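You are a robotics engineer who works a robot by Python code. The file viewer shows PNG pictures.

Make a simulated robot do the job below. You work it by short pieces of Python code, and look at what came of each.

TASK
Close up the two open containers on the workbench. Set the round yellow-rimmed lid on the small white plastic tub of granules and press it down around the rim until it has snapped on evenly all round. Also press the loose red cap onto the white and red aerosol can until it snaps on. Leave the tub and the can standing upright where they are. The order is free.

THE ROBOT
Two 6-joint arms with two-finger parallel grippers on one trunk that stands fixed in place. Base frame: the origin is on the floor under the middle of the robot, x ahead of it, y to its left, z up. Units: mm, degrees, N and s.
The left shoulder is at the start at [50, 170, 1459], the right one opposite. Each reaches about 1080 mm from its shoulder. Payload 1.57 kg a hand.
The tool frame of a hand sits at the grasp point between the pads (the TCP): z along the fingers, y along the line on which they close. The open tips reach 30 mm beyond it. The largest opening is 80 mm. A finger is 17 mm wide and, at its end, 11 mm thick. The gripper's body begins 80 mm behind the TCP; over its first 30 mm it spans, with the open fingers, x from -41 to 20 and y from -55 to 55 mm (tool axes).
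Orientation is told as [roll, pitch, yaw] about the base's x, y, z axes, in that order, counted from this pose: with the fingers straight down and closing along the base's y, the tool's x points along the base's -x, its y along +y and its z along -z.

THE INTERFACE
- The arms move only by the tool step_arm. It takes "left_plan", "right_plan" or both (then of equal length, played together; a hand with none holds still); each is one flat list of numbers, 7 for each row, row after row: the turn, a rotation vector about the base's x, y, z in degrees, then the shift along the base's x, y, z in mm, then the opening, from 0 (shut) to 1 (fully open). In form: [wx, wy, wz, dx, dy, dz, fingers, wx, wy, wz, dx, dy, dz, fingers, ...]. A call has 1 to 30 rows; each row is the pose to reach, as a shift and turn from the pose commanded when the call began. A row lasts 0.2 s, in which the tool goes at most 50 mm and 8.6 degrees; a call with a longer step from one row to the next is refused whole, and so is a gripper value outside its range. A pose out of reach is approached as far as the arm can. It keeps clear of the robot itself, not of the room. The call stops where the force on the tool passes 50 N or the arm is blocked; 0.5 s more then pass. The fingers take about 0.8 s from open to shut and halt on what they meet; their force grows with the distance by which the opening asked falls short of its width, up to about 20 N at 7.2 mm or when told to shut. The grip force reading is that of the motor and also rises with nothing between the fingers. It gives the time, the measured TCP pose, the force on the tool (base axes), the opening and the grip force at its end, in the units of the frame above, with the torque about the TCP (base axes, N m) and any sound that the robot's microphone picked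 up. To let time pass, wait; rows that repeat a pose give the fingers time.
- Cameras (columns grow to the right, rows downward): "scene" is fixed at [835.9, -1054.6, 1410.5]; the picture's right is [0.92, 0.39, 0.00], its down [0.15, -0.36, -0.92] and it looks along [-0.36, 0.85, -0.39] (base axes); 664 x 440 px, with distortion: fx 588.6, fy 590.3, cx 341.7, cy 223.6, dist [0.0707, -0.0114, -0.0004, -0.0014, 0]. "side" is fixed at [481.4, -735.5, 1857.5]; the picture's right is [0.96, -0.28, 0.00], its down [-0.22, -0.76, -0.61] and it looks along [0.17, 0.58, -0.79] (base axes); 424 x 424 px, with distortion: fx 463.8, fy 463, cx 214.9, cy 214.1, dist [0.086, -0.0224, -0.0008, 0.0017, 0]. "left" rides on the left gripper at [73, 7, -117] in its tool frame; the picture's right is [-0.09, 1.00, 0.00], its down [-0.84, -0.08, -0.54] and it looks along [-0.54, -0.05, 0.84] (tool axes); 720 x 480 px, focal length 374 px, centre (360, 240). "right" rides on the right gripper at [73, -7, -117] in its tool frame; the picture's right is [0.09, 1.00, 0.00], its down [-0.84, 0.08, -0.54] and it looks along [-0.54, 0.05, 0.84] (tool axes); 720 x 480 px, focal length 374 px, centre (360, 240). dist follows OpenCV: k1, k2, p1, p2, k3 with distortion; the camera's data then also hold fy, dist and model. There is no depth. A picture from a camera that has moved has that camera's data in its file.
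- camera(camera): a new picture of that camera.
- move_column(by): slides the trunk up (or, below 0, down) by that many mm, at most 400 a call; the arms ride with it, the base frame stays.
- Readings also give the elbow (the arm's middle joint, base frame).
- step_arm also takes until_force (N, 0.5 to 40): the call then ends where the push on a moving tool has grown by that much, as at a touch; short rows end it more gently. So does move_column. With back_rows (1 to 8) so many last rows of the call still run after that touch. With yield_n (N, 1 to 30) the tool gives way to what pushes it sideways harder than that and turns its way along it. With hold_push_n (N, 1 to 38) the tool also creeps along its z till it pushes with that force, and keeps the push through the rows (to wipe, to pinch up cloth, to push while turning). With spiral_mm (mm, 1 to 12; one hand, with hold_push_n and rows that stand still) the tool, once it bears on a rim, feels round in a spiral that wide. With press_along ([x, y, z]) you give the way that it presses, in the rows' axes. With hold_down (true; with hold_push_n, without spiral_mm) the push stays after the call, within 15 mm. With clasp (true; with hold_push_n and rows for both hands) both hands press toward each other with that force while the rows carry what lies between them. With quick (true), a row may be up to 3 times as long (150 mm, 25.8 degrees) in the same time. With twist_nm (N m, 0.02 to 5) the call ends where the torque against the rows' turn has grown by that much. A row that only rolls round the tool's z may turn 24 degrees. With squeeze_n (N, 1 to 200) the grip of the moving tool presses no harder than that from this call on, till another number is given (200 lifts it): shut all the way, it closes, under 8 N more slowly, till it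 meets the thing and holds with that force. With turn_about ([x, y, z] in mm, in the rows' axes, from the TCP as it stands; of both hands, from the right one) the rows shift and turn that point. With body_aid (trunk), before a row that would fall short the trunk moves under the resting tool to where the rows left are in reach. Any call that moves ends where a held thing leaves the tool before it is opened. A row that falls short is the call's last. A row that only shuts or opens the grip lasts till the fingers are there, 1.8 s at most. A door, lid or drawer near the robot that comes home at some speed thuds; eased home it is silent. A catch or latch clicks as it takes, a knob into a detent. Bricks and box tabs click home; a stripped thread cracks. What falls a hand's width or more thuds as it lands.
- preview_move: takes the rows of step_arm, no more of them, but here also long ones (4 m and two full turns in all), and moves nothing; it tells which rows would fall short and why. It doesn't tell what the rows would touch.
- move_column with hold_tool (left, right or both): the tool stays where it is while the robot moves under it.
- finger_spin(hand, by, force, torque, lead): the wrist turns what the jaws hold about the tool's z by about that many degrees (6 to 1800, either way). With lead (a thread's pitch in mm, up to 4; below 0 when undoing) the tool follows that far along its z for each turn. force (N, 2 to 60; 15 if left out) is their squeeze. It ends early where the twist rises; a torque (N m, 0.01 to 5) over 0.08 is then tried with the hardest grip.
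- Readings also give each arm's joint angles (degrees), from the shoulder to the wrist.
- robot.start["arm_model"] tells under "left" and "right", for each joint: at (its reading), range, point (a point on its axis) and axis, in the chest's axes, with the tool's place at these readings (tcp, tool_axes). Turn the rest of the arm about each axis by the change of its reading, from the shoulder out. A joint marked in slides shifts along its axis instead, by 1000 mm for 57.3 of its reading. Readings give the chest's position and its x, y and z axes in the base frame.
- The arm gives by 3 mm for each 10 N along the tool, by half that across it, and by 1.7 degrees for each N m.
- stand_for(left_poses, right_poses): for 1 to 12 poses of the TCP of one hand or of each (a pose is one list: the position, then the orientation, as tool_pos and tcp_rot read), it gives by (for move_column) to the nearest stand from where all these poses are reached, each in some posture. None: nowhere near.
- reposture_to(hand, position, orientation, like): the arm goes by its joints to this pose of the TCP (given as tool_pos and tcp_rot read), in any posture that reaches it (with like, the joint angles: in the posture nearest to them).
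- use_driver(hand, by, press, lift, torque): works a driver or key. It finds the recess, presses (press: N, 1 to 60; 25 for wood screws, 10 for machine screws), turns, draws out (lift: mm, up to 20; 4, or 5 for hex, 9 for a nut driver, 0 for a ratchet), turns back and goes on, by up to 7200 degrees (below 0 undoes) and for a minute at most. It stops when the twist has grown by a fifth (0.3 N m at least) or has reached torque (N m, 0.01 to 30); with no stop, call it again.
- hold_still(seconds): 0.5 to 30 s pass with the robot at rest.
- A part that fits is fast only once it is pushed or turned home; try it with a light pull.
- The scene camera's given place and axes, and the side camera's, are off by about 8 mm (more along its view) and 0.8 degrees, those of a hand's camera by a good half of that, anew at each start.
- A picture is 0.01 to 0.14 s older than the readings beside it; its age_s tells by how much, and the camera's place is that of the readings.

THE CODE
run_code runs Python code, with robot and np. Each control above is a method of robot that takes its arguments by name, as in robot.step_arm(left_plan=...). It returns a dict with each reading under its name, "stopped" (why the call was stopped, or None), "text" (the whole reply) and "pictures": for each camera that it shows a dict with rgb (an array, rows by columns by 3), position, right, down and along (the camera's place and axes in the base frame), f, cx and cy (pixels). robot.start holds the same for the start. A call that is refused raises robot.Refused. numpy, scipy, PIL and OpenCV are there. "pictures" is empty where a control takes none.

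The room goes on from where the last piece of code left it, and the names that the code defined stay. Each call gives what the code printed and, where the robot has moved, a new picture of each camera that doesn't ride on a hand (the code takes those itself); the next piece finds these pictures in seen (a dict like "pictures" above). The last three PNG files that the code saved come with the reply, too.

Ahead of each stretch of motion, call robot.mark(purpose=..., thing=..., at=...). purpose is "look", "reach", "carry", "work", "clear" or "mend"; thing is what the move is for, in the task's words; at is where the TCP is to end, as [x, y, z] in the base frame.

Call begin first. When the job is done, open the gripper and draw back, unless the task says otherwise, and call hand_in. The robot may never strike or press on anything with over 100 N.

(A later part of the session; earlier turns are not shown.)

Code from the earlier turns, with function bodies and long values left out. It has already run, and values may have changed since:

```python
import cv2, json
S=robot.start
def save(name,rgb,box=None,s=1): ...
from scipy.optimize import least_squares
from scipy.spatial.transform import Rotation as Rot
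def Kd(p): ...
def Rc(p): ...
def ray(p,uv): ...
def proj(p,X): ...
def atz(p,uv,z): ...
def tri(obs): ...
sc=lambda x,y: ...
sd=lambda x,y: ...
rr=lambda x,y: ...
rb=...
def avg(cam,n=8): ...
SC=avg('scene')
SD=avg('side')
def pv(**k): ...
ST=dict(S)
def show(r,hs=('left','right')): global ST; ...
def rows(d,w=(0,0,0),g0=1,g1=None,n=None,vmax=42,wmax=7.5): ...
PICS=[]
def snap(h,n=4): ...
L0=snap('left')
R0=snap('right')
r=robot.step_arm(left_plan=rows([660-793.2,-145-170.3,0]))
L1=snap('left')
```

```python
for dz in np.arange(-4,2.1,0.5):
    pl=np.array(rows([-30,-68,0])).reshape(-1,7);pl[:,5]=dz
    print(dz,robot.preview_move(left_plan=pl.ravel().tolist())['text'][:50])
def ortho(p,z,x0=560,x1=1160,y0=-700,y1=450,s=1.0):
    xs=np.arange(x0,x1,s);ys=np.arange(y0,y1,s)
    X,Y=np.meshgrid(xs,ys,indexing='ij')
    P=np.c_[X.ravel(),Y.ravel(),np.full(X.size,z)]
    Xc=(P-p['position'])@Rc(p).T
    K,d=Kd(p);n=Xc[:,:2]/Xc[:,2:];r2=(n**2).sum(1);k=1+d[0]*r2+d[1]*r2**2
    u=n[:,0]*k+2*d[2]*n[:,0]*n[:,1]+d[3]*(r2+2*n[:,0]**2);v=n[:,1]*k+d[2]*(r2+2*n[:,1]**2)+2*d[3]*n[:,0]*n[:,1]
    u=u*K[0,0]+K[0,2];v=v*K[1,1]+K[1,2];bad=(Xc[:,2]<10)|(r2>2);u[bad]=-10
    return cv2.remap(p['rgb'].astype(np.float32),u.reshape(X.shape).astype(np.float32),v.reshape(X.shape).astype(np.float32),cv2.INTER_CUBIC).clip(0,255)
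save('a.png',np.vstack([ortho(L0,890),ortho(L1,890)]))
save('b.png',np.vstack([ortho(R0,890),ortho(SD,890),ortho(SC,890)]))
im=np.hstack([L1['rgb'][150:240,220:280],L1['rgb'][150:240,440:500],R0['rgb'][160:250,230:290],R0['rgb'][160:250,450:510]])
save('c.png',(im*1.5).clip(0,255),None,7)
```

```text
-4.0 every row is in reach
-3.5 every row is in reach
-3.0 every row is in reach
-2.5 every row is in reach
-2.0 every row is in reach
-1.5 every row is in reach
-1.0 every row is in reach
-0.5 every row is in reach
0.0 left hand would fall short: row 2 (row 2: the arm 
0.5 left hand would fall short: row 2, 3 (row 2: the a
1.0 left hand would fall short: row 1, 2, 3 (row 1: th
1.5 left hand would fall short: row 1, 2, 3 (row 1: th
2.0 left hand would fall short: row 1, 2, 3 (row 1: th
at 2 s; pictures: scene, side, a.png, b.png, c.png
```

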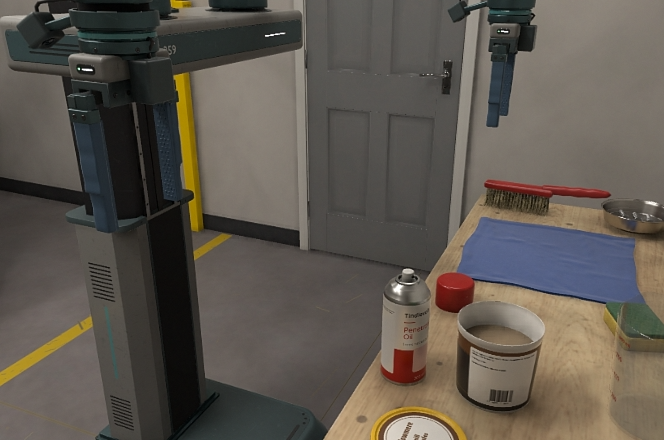

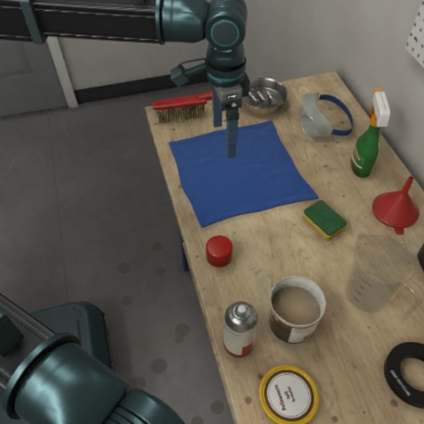

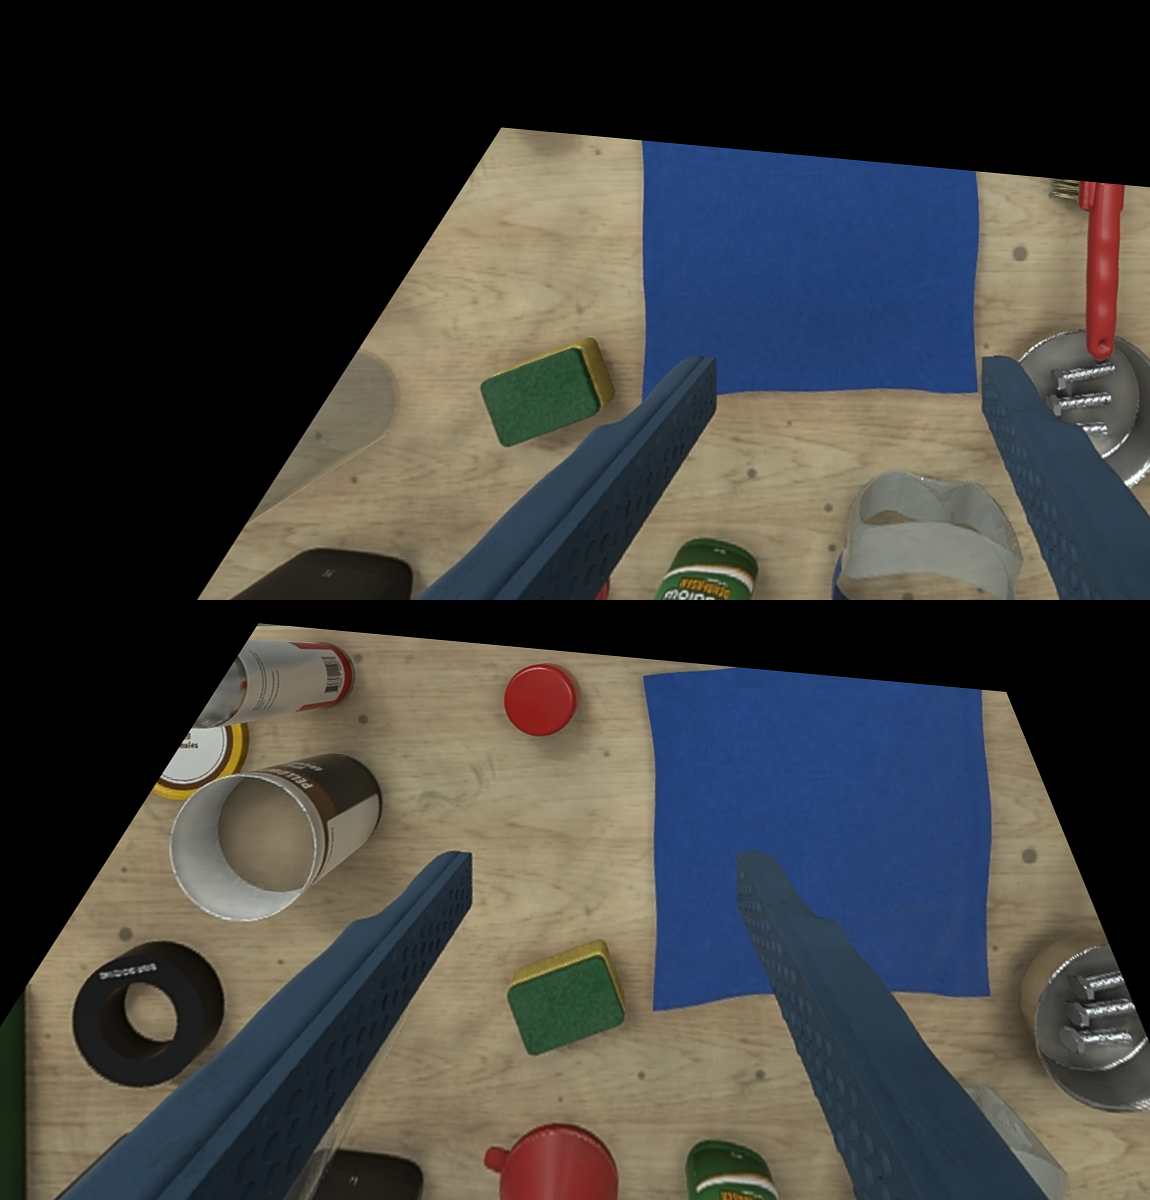

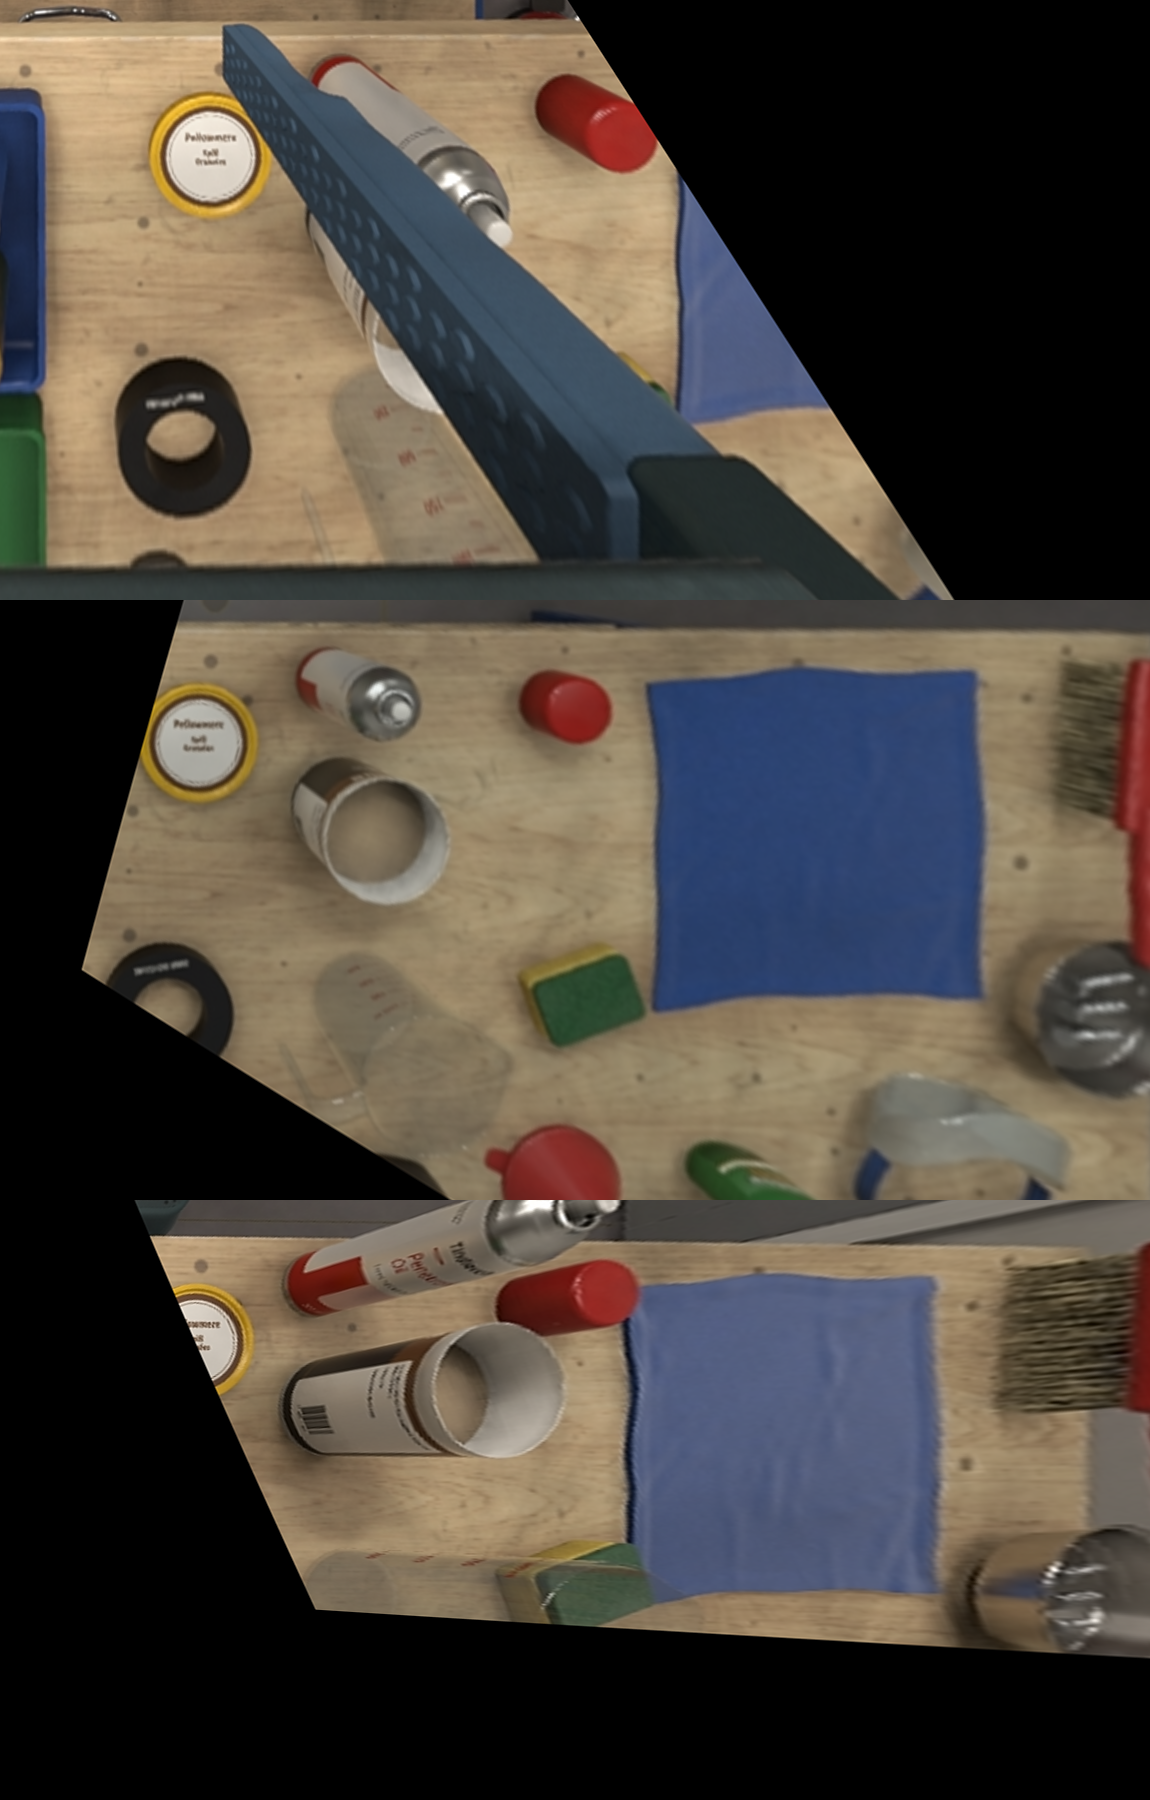

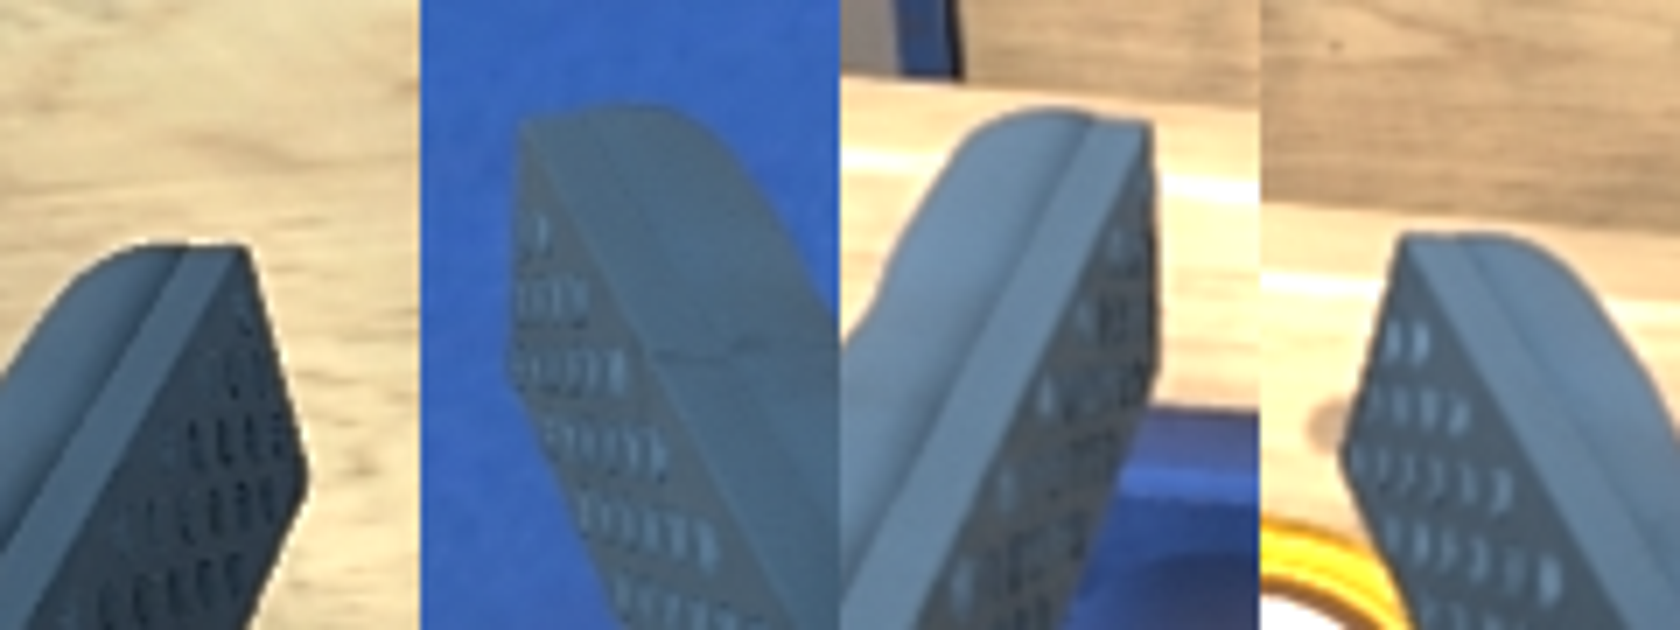

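```python
R00=np.diag([-1.,1,-1])
def Rtool(rpy): return Rot.from_euler('xyz',rpy,degrees=True).as_matrix()@R00
CAMS=['left','right','scene','side']
CAL={c:np.zeros(6) for c in CAMS};ZT=900.
def cor(p,cal=None,extra=None):
    c=(cal or CAL)[p['cam']];R=Rc(p)
    u,_,vt=np.linalg.svd(R);R=u@vt
    q=dict(p);q['position']=p['position']+c[3:]@R
    R2=Rot.from_rotvec(np.radians(c[:3])).as_matrix()@R
    e=p.get('ex') if extra is None else extra
    if e is not None:
        R2=Rot.from_rotvec(np.radians(e[:3])).as_matrix()@R2;q['position']=q['position']+e[3:]
    q['right'],q['down'],q['along']=R2;return q
TIP={'left':(L0,[(254.8,184.6),(263.8,218.4),(453.6,166.6),(451.6,203.5)]),'right':(R0,[(273.8,176.8),(275.4,212.1),(469.8,192.9),(460.6,225.5)])}
def tips(p,w=8,z=30): 
    g=p['gw']/2
    return p['tp']+np.array([[w,-g,z],[-w,-g,z],[w,g,z],[-w,g,z]])@Rtool(p['tr']).T
for h in TIP: print(h,proj(TIP[h][0],tips(TIP[h][0]))-TIP[h][1])
def o2(p,c,r_,z=890): return proj(p,[[560+r_,-700+c,z]])[0]
man=[{0:(1020,254),1:(1030,256),3:(1021,262),4:(966,264)},{0:(751,473),1:(760,475),3:(757,478)},{1:(125,334),2:(141,350),3:(129,335)},{1:(362,119),4:(352,127)},{2:(143,222),3:(133,211)},{3:(211,61),4:(201,66)},{2:(581,53),3:(565,50)},{0:(598,152),1:(609,152)},{1:(357,58),2:(378,63)}]
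IM=[L0,L1,R0,SD,SC]
M=[]
for m in man:
    ks=list(m)
    for a in range(len(ks)):
        for b in range(a+1,len(ks)): M.append((ks[a],ks[b],o2(IM[ks[a]],*m[ks[a]])[None],o2(IM[ks[b]],*m[ks[b]])[None]))
ZPRIOR=None
def BA(M,sig=0.5):
    global CAL,ZT,TW
    hi=[i for i,p in enumerate(IM) if p['cam'] in TIP]
    def f(x):
        cal={c:x[6*i:6*i+6] for i,c in enumerate(CAMS)};z=x[24]
        ex={i:x[27+6*k:33+6*k] for k,i in enumerate(hi)}
        Q=[cor(p,cal,ex.get(i)) for i,p in enumerate(IM)];res=[]
        for a,b,ua,ub in M:
            P=(atz(Q[a],ua,z)+atz(Q[b],ub,z))/2
            res+=[(proj(Q[a],P)-ua).ravel()/sig,(proj(Q[b],P)-ub).ravel()/sig]
        for h in TIP:
            p,uv=TIP[h];res.append((proj(cor(p,cal,np.zeros(6)),tips(p,x[25],x[26]))-uv).ravel()/0.7)
        for c in CAMS:
            s=0.55 if c in TIP else 1
            res.append(cal[c]/np.array([.6,.6,.6,6,6,9])/s)
        for i in hi: res.append(ex[i]/np.array([.06]*3+[.3]*3))
        res.append([(x[25]-8.3)/.5,(x[26]-30)/.5])
        if ZPRIOR: res.append([(z-ZPRIOR)/.3])
        return np.concatenate(res)
    x0=np.r_[np.concatenate([CAL[c] for c in CAMS]),ZT,8.3,30,np.zeros(6*len(hi))]
    s=least_squares(f,x0,loss='soft_l1',f_scale=1.5,x_scale='jac');x=s.x
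    CAL={c:x[6*i:6*i+6] for i,c in enumerate(CAMS)};ZT=x[24]
    for k,i in enumerate(hi): IM[i]['ex']=x[27+6*k:33+6*k]
    sd_=np.sqrt(np.diag(np.linalg.inv(s.jac.T@s.jac)))
    print('ZT',ZT,'+-',sd_[24],'tip',x[25:27],'rms',np.sqrt(np.mean(s.fun**2)),len(s.fun))
    for i,c in enumerate(CAMS): print(c,CAL[c],sd_[6*i:6*i+6])
    print(x[27:].reshape(-1,6))
BA(M,1.0)
def prep(p):
    o=ortho(cor(p),ZT);g=o.mean(2)
    hsv=cv2.cvtColor(cv2.GaussianBlur(o,(0,0),1).astype(np.uint8),cv2.COLOR_RGB2HSV)
    m=(hsv[...,0]>10)&(hsv[...,0]<27)&(hsv[...,1]>45)&(hsv[...,1]<135)&(hsv[...,2]>70);m[:40]=0
    g=np.log(g+5);return (cv2.GaussianBlur(g,(0,0),1.3)-cv2.GaussianBlur(g,(0,0),5)).astype(np.float32),cv2.erode(m.astype(np.uint8),np.ones((11,11)))
def match(th=0.75,h=16,sr=6):
    PP=[prep(p) for p in IM];M=[]
    for a in range(len(IM)):
        for b in range(a+1,len(IM)):
            (ga,ma),(gb,mb)=PP[a],PP[b];A=[];B=[];mm=ma&mb
            for i in range(h+sr,600-h-sr,20):
                for j in range(h+sr,1150-h-sr,20):
                    if mm[i-h:i+h+1,j-h:j+h+1].mean()<0.995: continue
                    c=cv2.matchTemplate(gb[i-h-sr:i+h+sr+1,j-h-sr:j+h+sr+1],ga[i-h:i+h+1,j-h:j+h+1],cv2.TM_CCOEFF_NORMED)
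                    u,v=np.unravel_index(c.argmax(),c.shape)
                    if c.max()<th or min(u,v)<1 or max(u,v)>2*sr-1: continue
                    cu=2*c[u,v]-c[u-1,v]-c[u+1,v];cv_=2*c[u,v]-c[u,v-1]-c[u,v+1]
                    if min(cu,cv_)<0.025: continue
                    A.append([560+i,-700+j,ZT]);B.append([560+i+u-sr+(c[u+1,v]-c[u-1,v])/2/cu,-700+j+v-sr+(c[u,v+1]-c[u,v-1])/2/cv_,ZT])
            if A:
                k=np.linspace(0,len(A)-1,min(len(A),30)).astype(int);A=np.array(A)[k];B=np.array(B)[k]
                M.append((a,b,proj(cor(IM[a]),A),proj(cor(IM[b]),B)))
    print([(a,b,len(u)) for a,b,u,_ in M]);return M
M0=M
M=match();BA(M+M0)
```

```text
left [[12.41  2.78]
 [11.38  1.26]
 [ 1.43  4.71]
 [ 1.81  1.71]]
right [[ -1.99  -4.63]
 [ -2.34  -6.34]
 [-11.7   -4.62]
 [-10.76  -5.24]]
ZT 896.0899766227177 +- 1.7217979261003813 tip [ 8.02 29.87] rms 0.49580062539534536 132
left [ 0.17  0.43 -0.12  4.05 -0.36  8.6 ] [0.24 0.18 0.13 0.54 0.72 0.71]
right [-0.16  0.03 -0.39 -2.77 -2.6   7.77] [0.21 0.21 0.16 0.65 0.67 0.71]
scene [-0.82  0.09  0.35  0.09 -2.09 -0.41] [0.31 0.22 0.41 4.23 5.05 6.8 ]
side [-0.08  0.19  0.12  2.55  0.07  7.05] [0.21 0.24 0.23 5.01 4.99 3.48]
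[[-0.01 -0.03 -0.02 -0.03  0.08 -0.05]
 [ 0.01  0.05  0.01 -0.01 -0.09  0.06]
 [-0.   -0.   -0.01  0.03  0.   -0.01]]
[(0, 1, 30), (0, 2, 30), (0, 3, 30), (0, 4, 30), (1, 2, 30), (1, 3, 30), (1, 4, 30), (2, 3, 30), (2, 4, 12), (3, 4, 30)]
ZT 895.9257814017187 +- 0.8407357709424 tip [ 8.03 29.86] rms 0.3071760210423901 1260
left [ 0.22  0.25 -0.07  3.57 -0.46  8.47] [0.08 0.08 0.07 0.26 0.4  0.68]
right [-0.17 -0.09 -0.27 -3.08 -2.62  7.87] [0.08 0.08 0.07 0.28 0.4  0.68]
scene [-0.76  0.15  0.46  1.82 -2.71  0.43] [0.05 0.08 0.08 1.58 1.21 1.83]
side [-0.17  0.31  0.17  4.85  1.12  8.32] [0.07 0.09 0.07 1.82 1.68 1.24]
[[-0.02 -0.05 -0.04  0.03  0.07 -0.15]
 [ 0.03  0.07  0.03 -0.04 -0.1   0.21]
 [-0.01 -0.01 -0.   -0.01  0.02 -0.05]]
at 2 s; pictures: none, as the robot has not moved
```

```python
def tips(p,w=8,z=30,dg=0): 
    g=p['gw']/2+dg
    return p['tp']+np.array([[w,-g,z],[-w,-g,z],[w,g,z],[-w,g,z]])@Rtool(p['tr']).T
def BA(M,sig=0.4):
    global CAL,ZT,TW
    hi=[i for i,p in enumerate(IM) if p['cam'] in TIP]
    def f(x):
        cal={c:x[6*i:6*i+6] for i,c in enumerate(CAMS)};z=x[24]
        ex={i:x[28+6*k:34+6*k] for k,i in enumerate(hi)}
        Q=[cor(p,cal,ex.get(i)) for i,p in enumerate(IM)];res=[]
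        for a,b,ua,ub in M:
            wa=1/np.sum((Q[a]['position'][2]-z)**2);wb=1/np.sum((Q[b]['position'][2]-z)**2)
            P=(atz(Q[a],ua,z)*wa+atz(Q[b],ub,z)*wb)/(wa+wb)
            res+=[(proj(Q[a],P)-ua).ravel()/sig,(proj(Q[b],P)-ub).ravel()/sig]
        for h in TIP:
            p,uv=TIP[h];res.append((proj(cor(p,cal,np.zeros(6)),tips(p,x[25],x[26],x[27]))-uv).ravel()/0.7)
        for c in CAMS:
            s=0.55 if c in TIP else 1
            res.append(cal[c]/np.array([.5,.5,.5,5,5,8])/s)
        for i in hi: res.append(ex[i]/np.array([.06]*3+[.25]*3))
        res.append([(x[25]-8.3)/.5,(x[26]-30)/.5,x[27]/3])
        if ZPRIOR: res.append([(z-ZPRIOR)/.3])
        return np.concatenate(res)
    x0=np.r_[np.concatenate([CAL[c] for c in CAMS]),ZT,8.3,30,1.5,np.zeros(6*len(hi))]
    s=least_squares(f,x0,loss='soft_l1',f_scale=1.5,x_scale='jac');x=s.x
    CAL={c:x[6*i:6*i+6] for i,c in enumerate(CAMS)};ZT=x[24];TW=x[25:28]
    for k,i in enumerate(hi): IM[i]['ex']=x[28+6*k:34+6*k]
    sd_=np.sqrt(np.diag(np.linalg.inv(s.jac.T@s.jac)))
    print('ZT',ZT,'+-',sd_[24],'tip',x[25:28],'rms',np.sqrt(np.mean(s.fun**2)),len(s.fun))
    for i,c in enumerate(CAMS): print(c,CAL[c],sd_[6*i:6*i+6])
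    print(x[28:].reshape(-1,6))
BA(M)
print('nozzle',tri([(cor(SC),sc(291,103)),(cor(SD),sd(309,442)),(cor(R0),rb(877,508))]))
print('cap top',tri([(cor(SC),sc(527,153)),(cor(SD),sd(197,130)),(cor(R0),rr(1046,415)),(cor(L1),(563/2-.5,107/2-.5))]))
print('tub top',tri([(cor(SC),sc(756,367)),(cor(SD),sd(592,406)),(cor(L1),(180/2,382/2))]))
def circ(c,r,a=None):
    a=np.radians(np.arange(0,360,4) if a is None else a);return np.array(c)+np.c_[r*np.cos(a),r*np.sin(a),0*a]
def over(p,circles,s=4,pad=14,box=None,gain=1,size=None,pts=None):
    q=cor(p);U=[proj(q,circ(c,r)) for c,r in circles]
    if box is None:
        A=np.vstack(U);box=np.r_[A.min(0)-pad,A.max(0)+pad].astype(int)
    H,W=p['rgb'].shape[:2];box=[max(box[0],0),max(box[1],0),min(box[2],W),min(box[3],H)]
    if size: s=size/max(box[2]-box[0],box[3]-box[1])
    im=cv2.resize((p['rgb'][box[1]:box[3],box[0]:box[2]]*gain).clip(0,255).astype(np.uint8),None,fx=s,fy=s,interpolation=cv2.INTER_CUBIC)
    for k,u in enumerate(U):
        for x,y in u: cv2.circle(im,(int((x-box[0]+.5)*s),int((y-box[1]+.5)*s)),1,[(0,255,0),(0,255,255),(255,0,255)][k%3],-1)
    if pts is not None:
        for x,y in pts: cv2.circle(im,(int((x-box[0]+.5)*s),int((y-box[1]+.5)*s)),2,(0,0,255),-1)
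    if size:
        o=np.zeros((size+2,size+2,3),np.uint8);o[:im.shape[0],:im.shape[1]]=im;im=o
    return im
```

```text
ZT 900.6886326171134 +- 2.204617342835735 tip [ 8.32 29.97  1.57] rms 0.19235511132810434 1189
left [ 0.22  0.2  -0.02  3.53  0.2   2.6 ] [0.08 0.08 0.07 0.27 0.47 2.59]
right [-0.13 -0.08 -0.23 -3.2  -2.15  1.85] [0.08 0.08 0.07 0.29 0.45 2.62]
scene [-0.78  0.23  0.47  1.02 -7.23 -1.45] [0.05 0.07 0.07 1.7  2.37 1.83]
side [-0.17  0.34  0.23  3.02 -1.33  2.92] [0.07 0.09 0.07 2.02 1.95 2.49]
[[-0.02 -0.05 -0.04  0.02  0.08 -0.14]
 [ 0.04  0.09  0.04 -0.01 -0.12  0.18]
 [-0.01 -0.01 -0.   -0.02  0.03 -0.04]]
nozzle (array([ 637.42, -369.6 , 1061.11]), [array([-0.1,  0.3]), array([-0.2, -0. ]), array([0. , 0.4])])
cap top (array([ 657.8 , -149.39,  943.27]), [array([-0.1,  1. ]), array([-0.3,  0.4]), array([1.9, 1.2]), array([-0. ,  0.5])])
tub top (array([ 761.59, -358.6 , 1004.44]), [array([-1.3,  0.8]), array([-0.9, -0.2]), array([0.6, 3.1])])
at 2 s; pictures: none, as the robot has not moved
```

```python
cap=[((657.8,-149.4,901),32),((657.8,-149.4,941),32)]
can=[((637.4,-369.6,901),29),((637.4,-369.6,1024),29),((637.4,-369.6,1061),7)]
tub=[((761.6,-358.6,901),50),((761.6,-358.6,1004.4),54)]
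def sheet(name,cs,ps,size=560,**k):
    ims=[over(p,cs,size=size,**k) for p in ps]
    if len(ims)==4: im=np.vstack([np.hstack(ims[:2]),np.hstack(ims[2:])])
    else: im=np.hstack(ims)
    save(name,im)
sheet('a.png',cap,[L1,R0,SC,SD]);sheet('b.png',can,[L1,R0,SC,SD]);sheet('c.png',tub,[L1,R0,SC,SD])
```

```text
at 2 s; pictures: a.png, b.png, c.png
```

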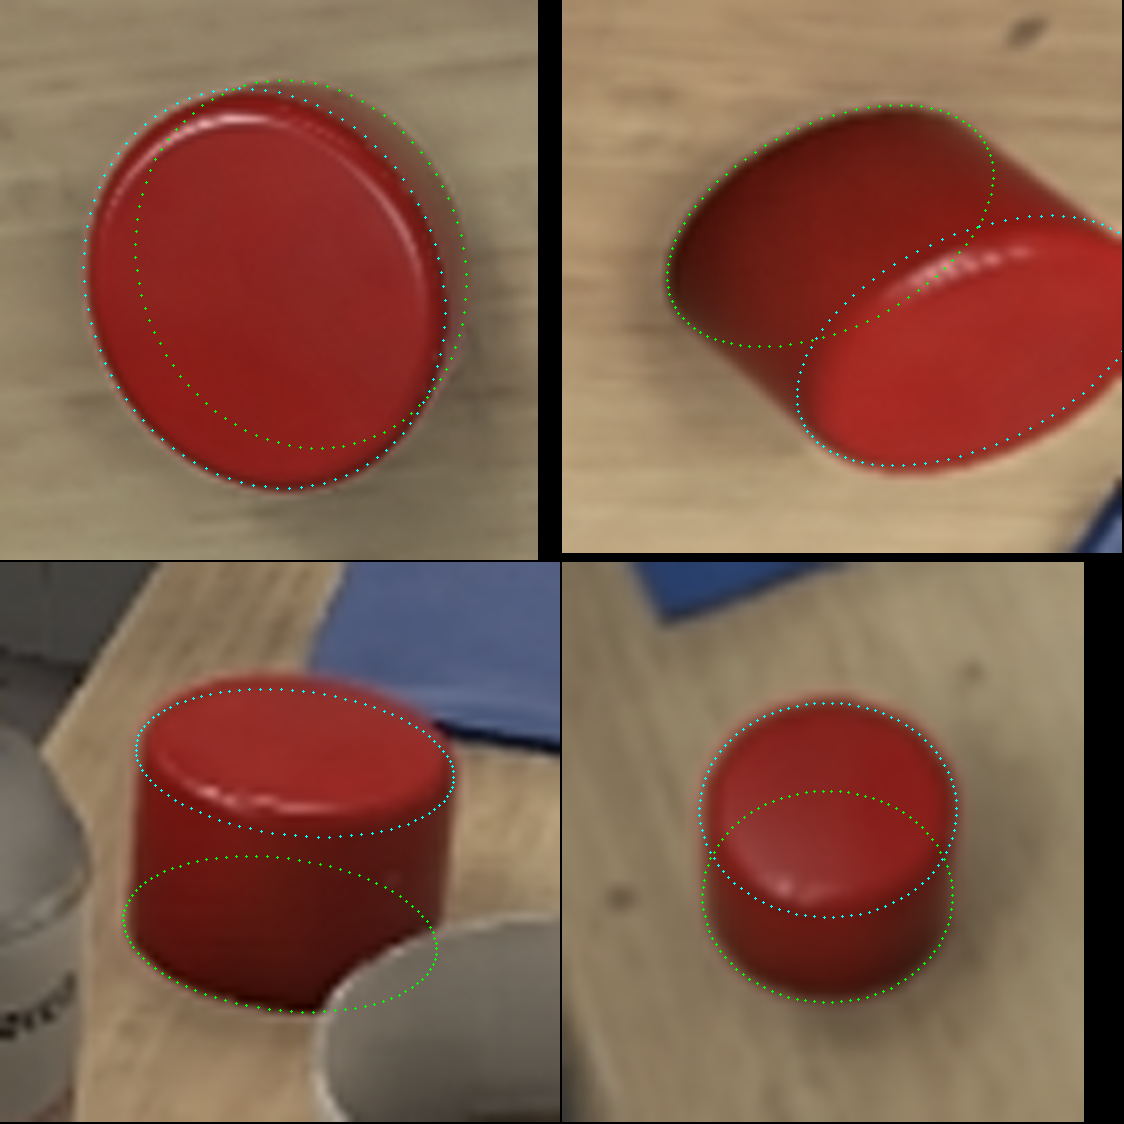

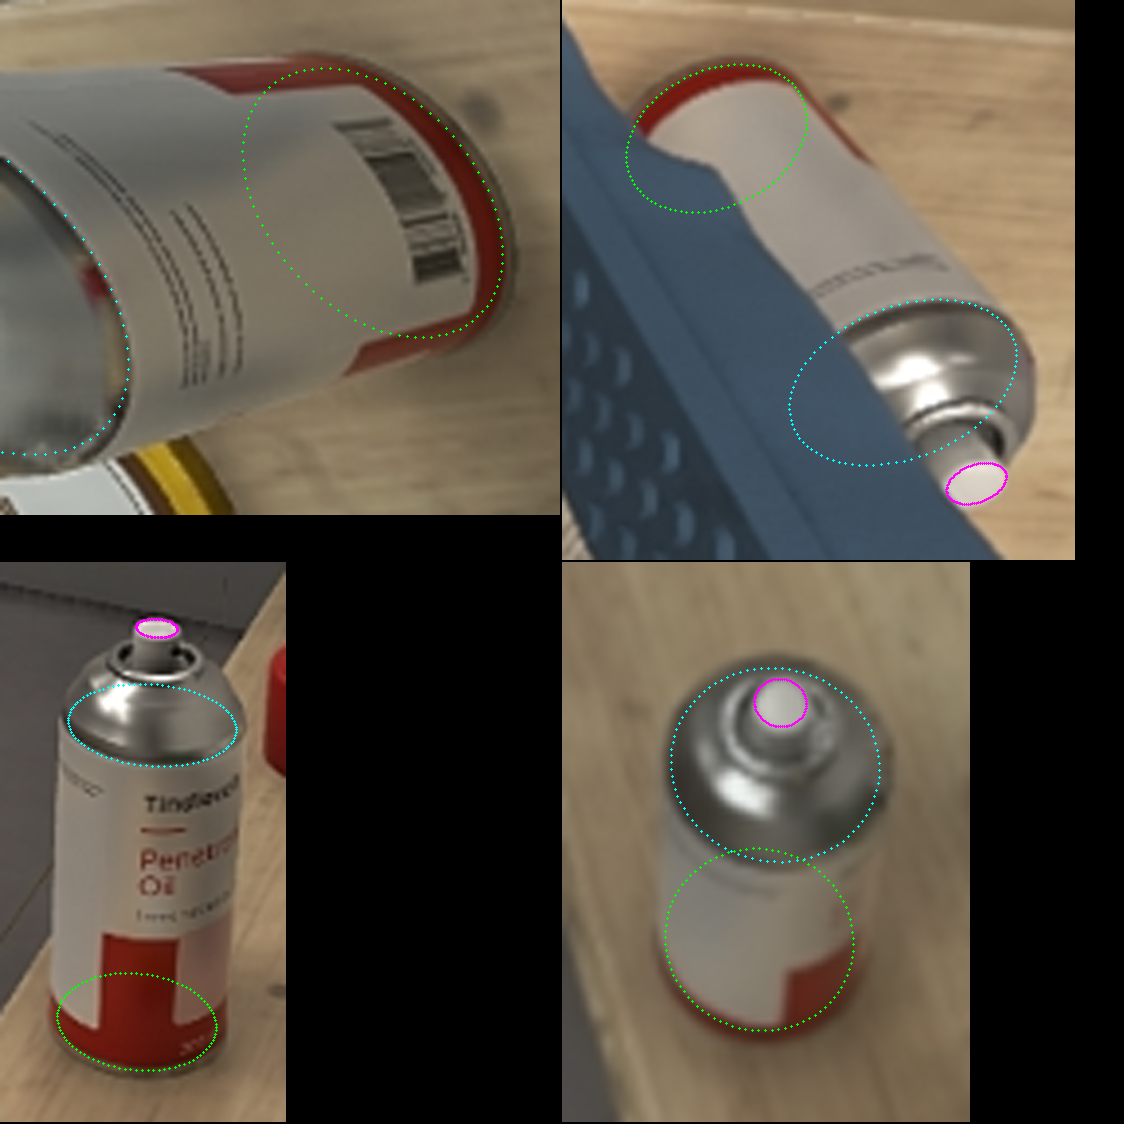

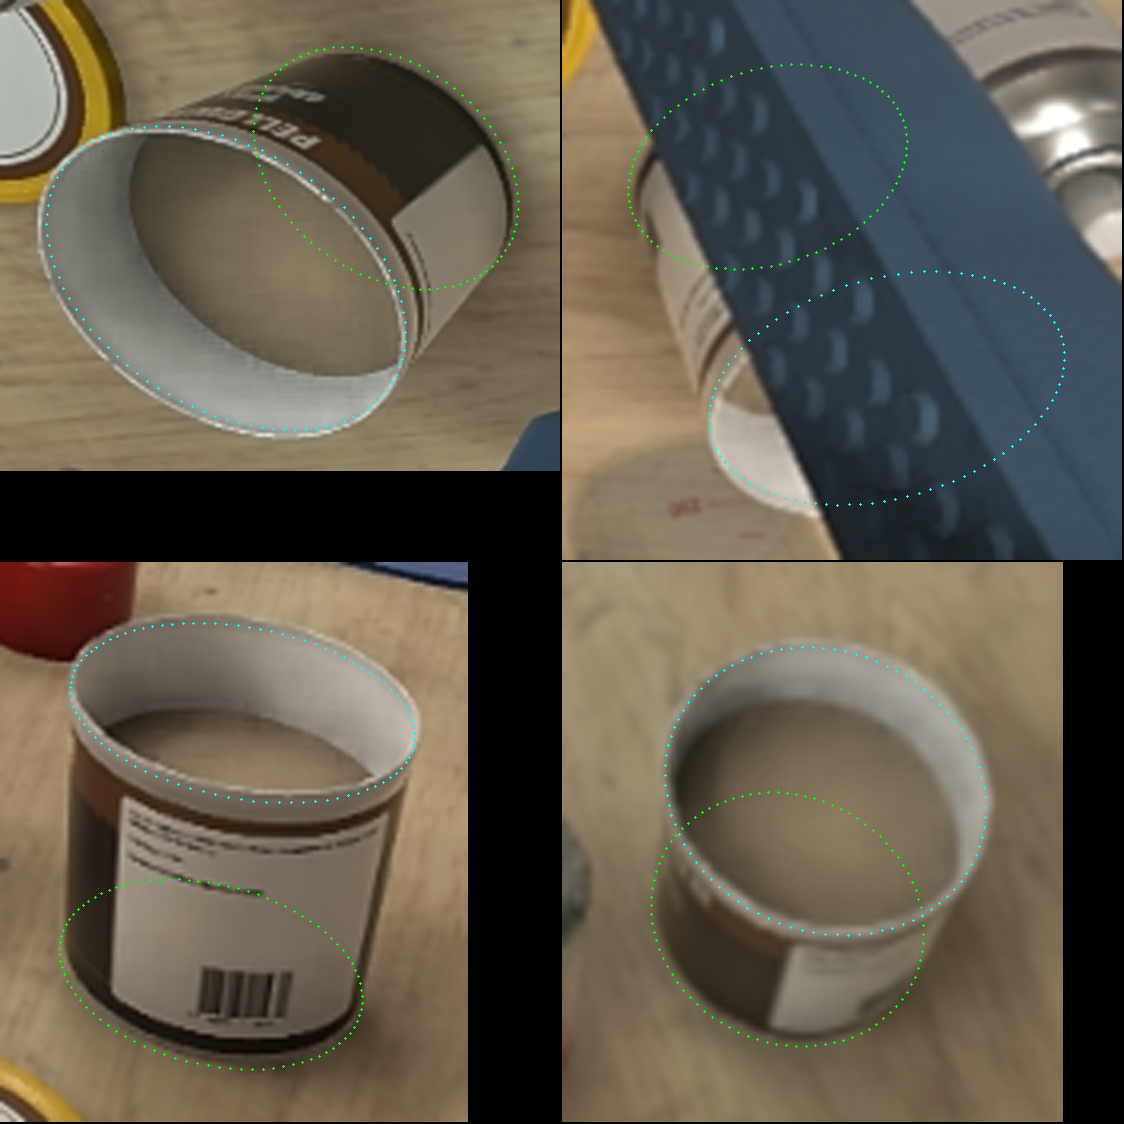

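```python
def fitz(h,pl,verbose=True):
    pl=np.array(pl,float).reshape(-1,7);ok=[]
    for dz in np.arange(-7,7.1,1.0):
        q=pl.copy();q[:,5]+=dz
        if 'every row is in reach' in robot.preview_move(**{h+'_plan':q.ravel().tolist()})['text']: ok.append(dz)
    if verbose: print('dz ok',ok)
    if not ok: raise Exception('no dz passes')
    pl[:,5]+=np.mean([ok[0],ok[-1]]);return pl.ravel().tolist()
def pos(h): return np.array(ST[h+'_tool_pos'],float)
d=np.r_[np.array([657.8,-149.4])-pos('left')[:2],0]
r=robot.step_arm(left_plan=fitz('left',rows(d,n=5)));show(r)
L2=snap('left');save('a.png',L2['rgb'],None,1.5)
if np.linalg.norm(pos('left')[:2]-[657.8,-149.4])<2:
    r=robot.move_column(by=float(942-pos('left')[2]));show(r)
    L3=snap('left');R1=snap('right');save('b.png',over(L3,cap,s=2,box=(0,0,720,480)));save('c.png',R1['rgb'],None,2)
```

```text
dz ok [np.float64(-4.0), np.float64(-3.0), np.float64(-2.0), np.float64(-1.0)]
t 3.9 stopped None
  left [656.7, -148.9, 1236.3] [0.1, 0.1, 0.1] [0.4, 0.1, -1.1] [-0.02, -0.01, -0.02] 80.0 0.1
  right [449.0, -639.6, 1237.7] [0.1, 0.2, 0.0] [0.3, -0.7, -0.4] [-0.02, -0.04, 0.0] 79.9 0.1
  | left joints allow a turn about the tool's z of: [0.0, 0.0]
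t 7.6 stopped None
  left [658.0, -147.2, 944.5] [0.1, 0.1, 0.1] [0.0, 1.0, 0.7] [0.01, 0.02, -0.04] 80.0 0.0
  right [447.8, -640.7, 942.7] [0.1, 0.2, 0.0] [0.7, -0.1, -0.7] [-0.02, -0.01, 0.0] 79.9 0.1
at 8 s; pictures: scene, side, a.png, b.png, c.png
```

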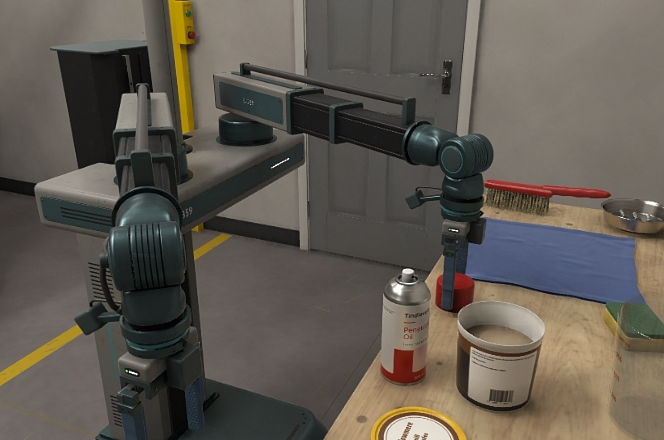

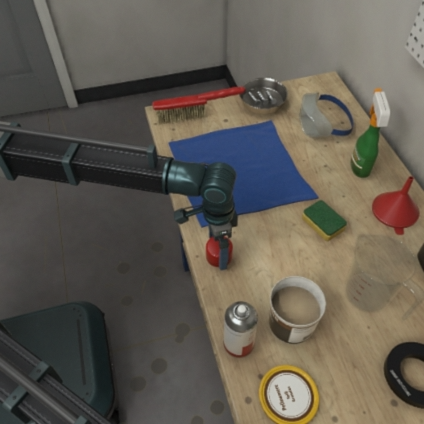

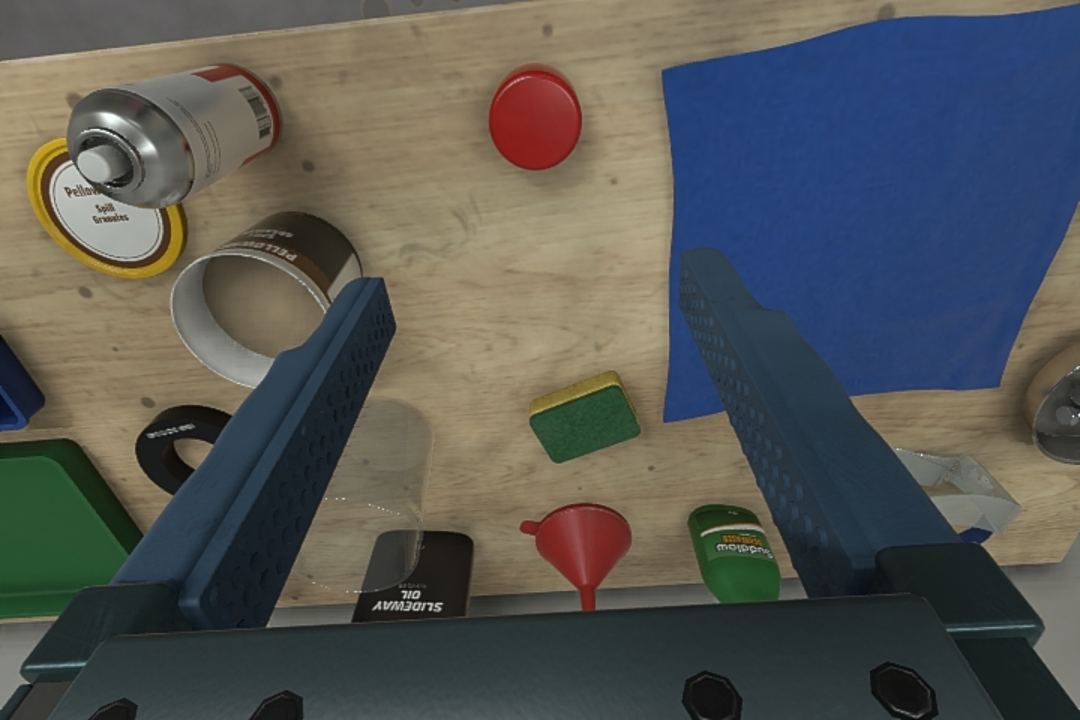

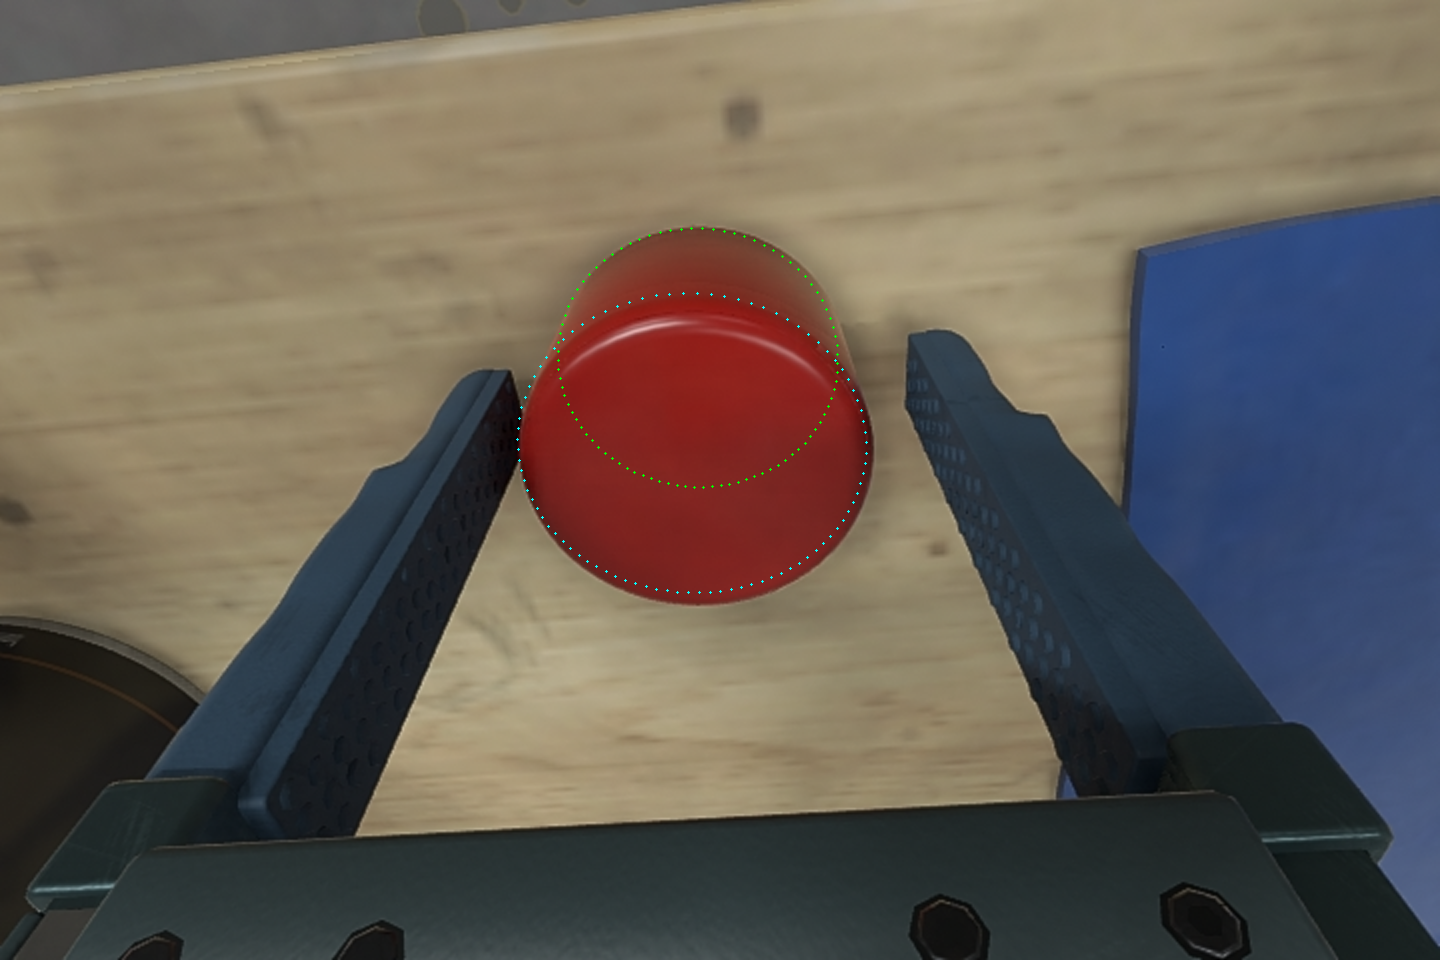

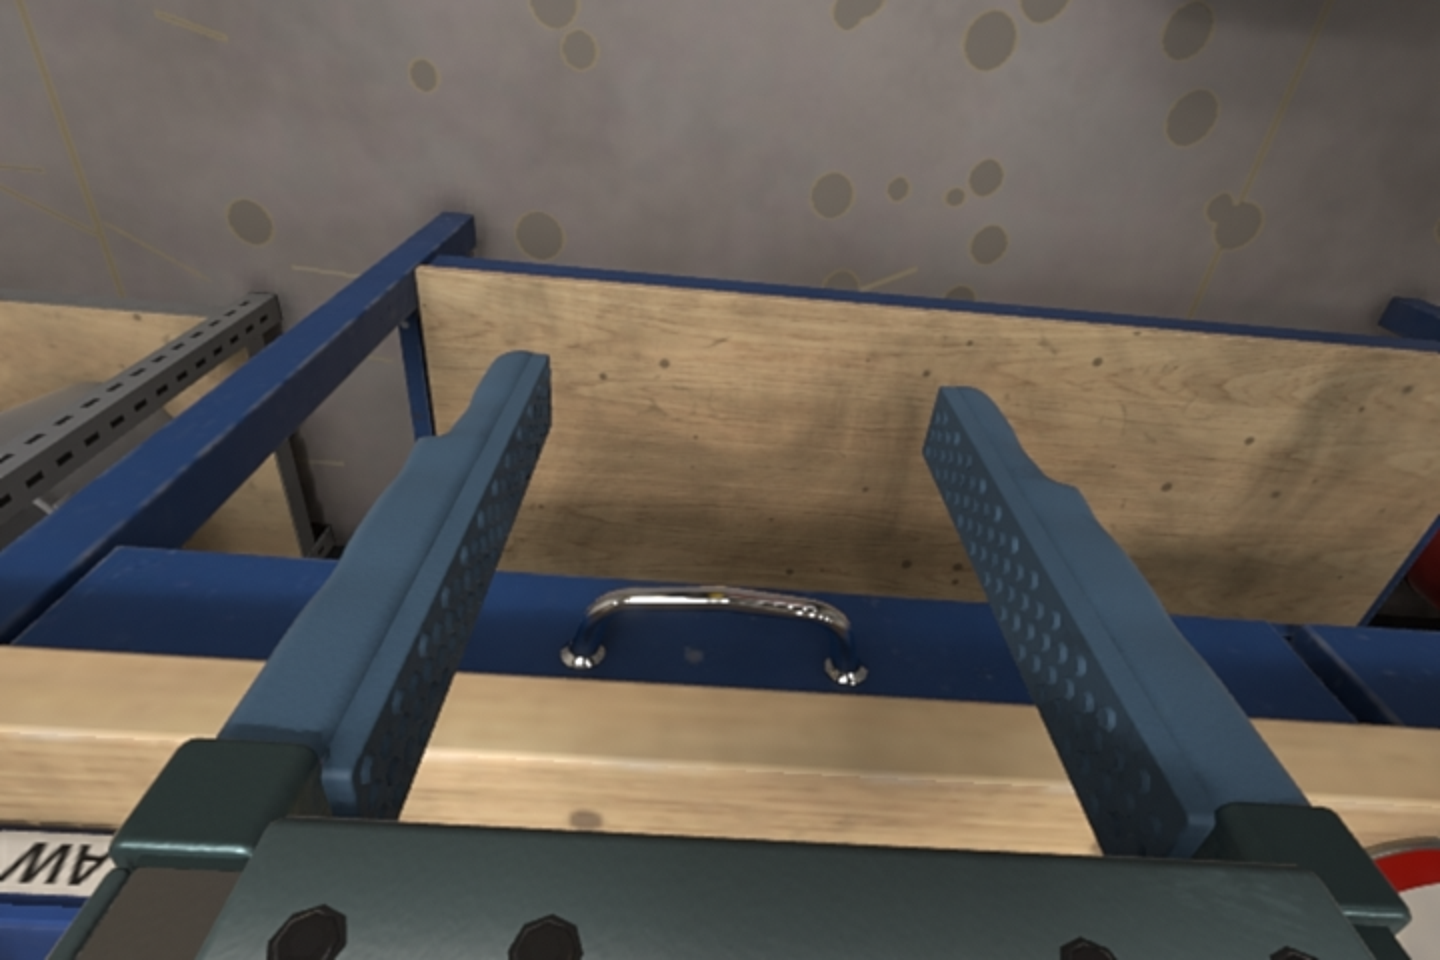

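```python
r=robot.step_arm(left_plan=[0,0,0,0,0,0,0]);show(r,['left'])
L4=snap('left');ZG=pos('left')[2]
if 55<ST['left_grip_width']<70:
    robot.mark(purpose='carry',thing='red cap',at=[637.5,-369.5,1072])
    r=robot.move_column(by=175);show(r,['left'])
    L5=snap('left');R2=snap('right')
    save('a.png',L4['rgb'],None,1.5);save('b.png',L5['rgb'],None,1.5);save('c.png',R2['rgb'],None,2)
```

```text
t 8.8 stopped None
  left [658.5, -148.4, 943.4] [0.1, 0.2, 0.1] [-1.0, 0.6, 0.4] [-0.01, 0.02, -0.02] 65.3 19.6
  | left joints allow a turn about the tool's z of: [200.0, -140.0]
t 11.3 stopped None
  left [658.4, -148.9, 1118.0] [0.1, 0.2, 0.1] [-0.2, -0.3, 0.1] [0.02, 0.01, -0.01] 65.2 20.2
at 11 s; pictures: scene, side, a.png, b.png, c.png
```

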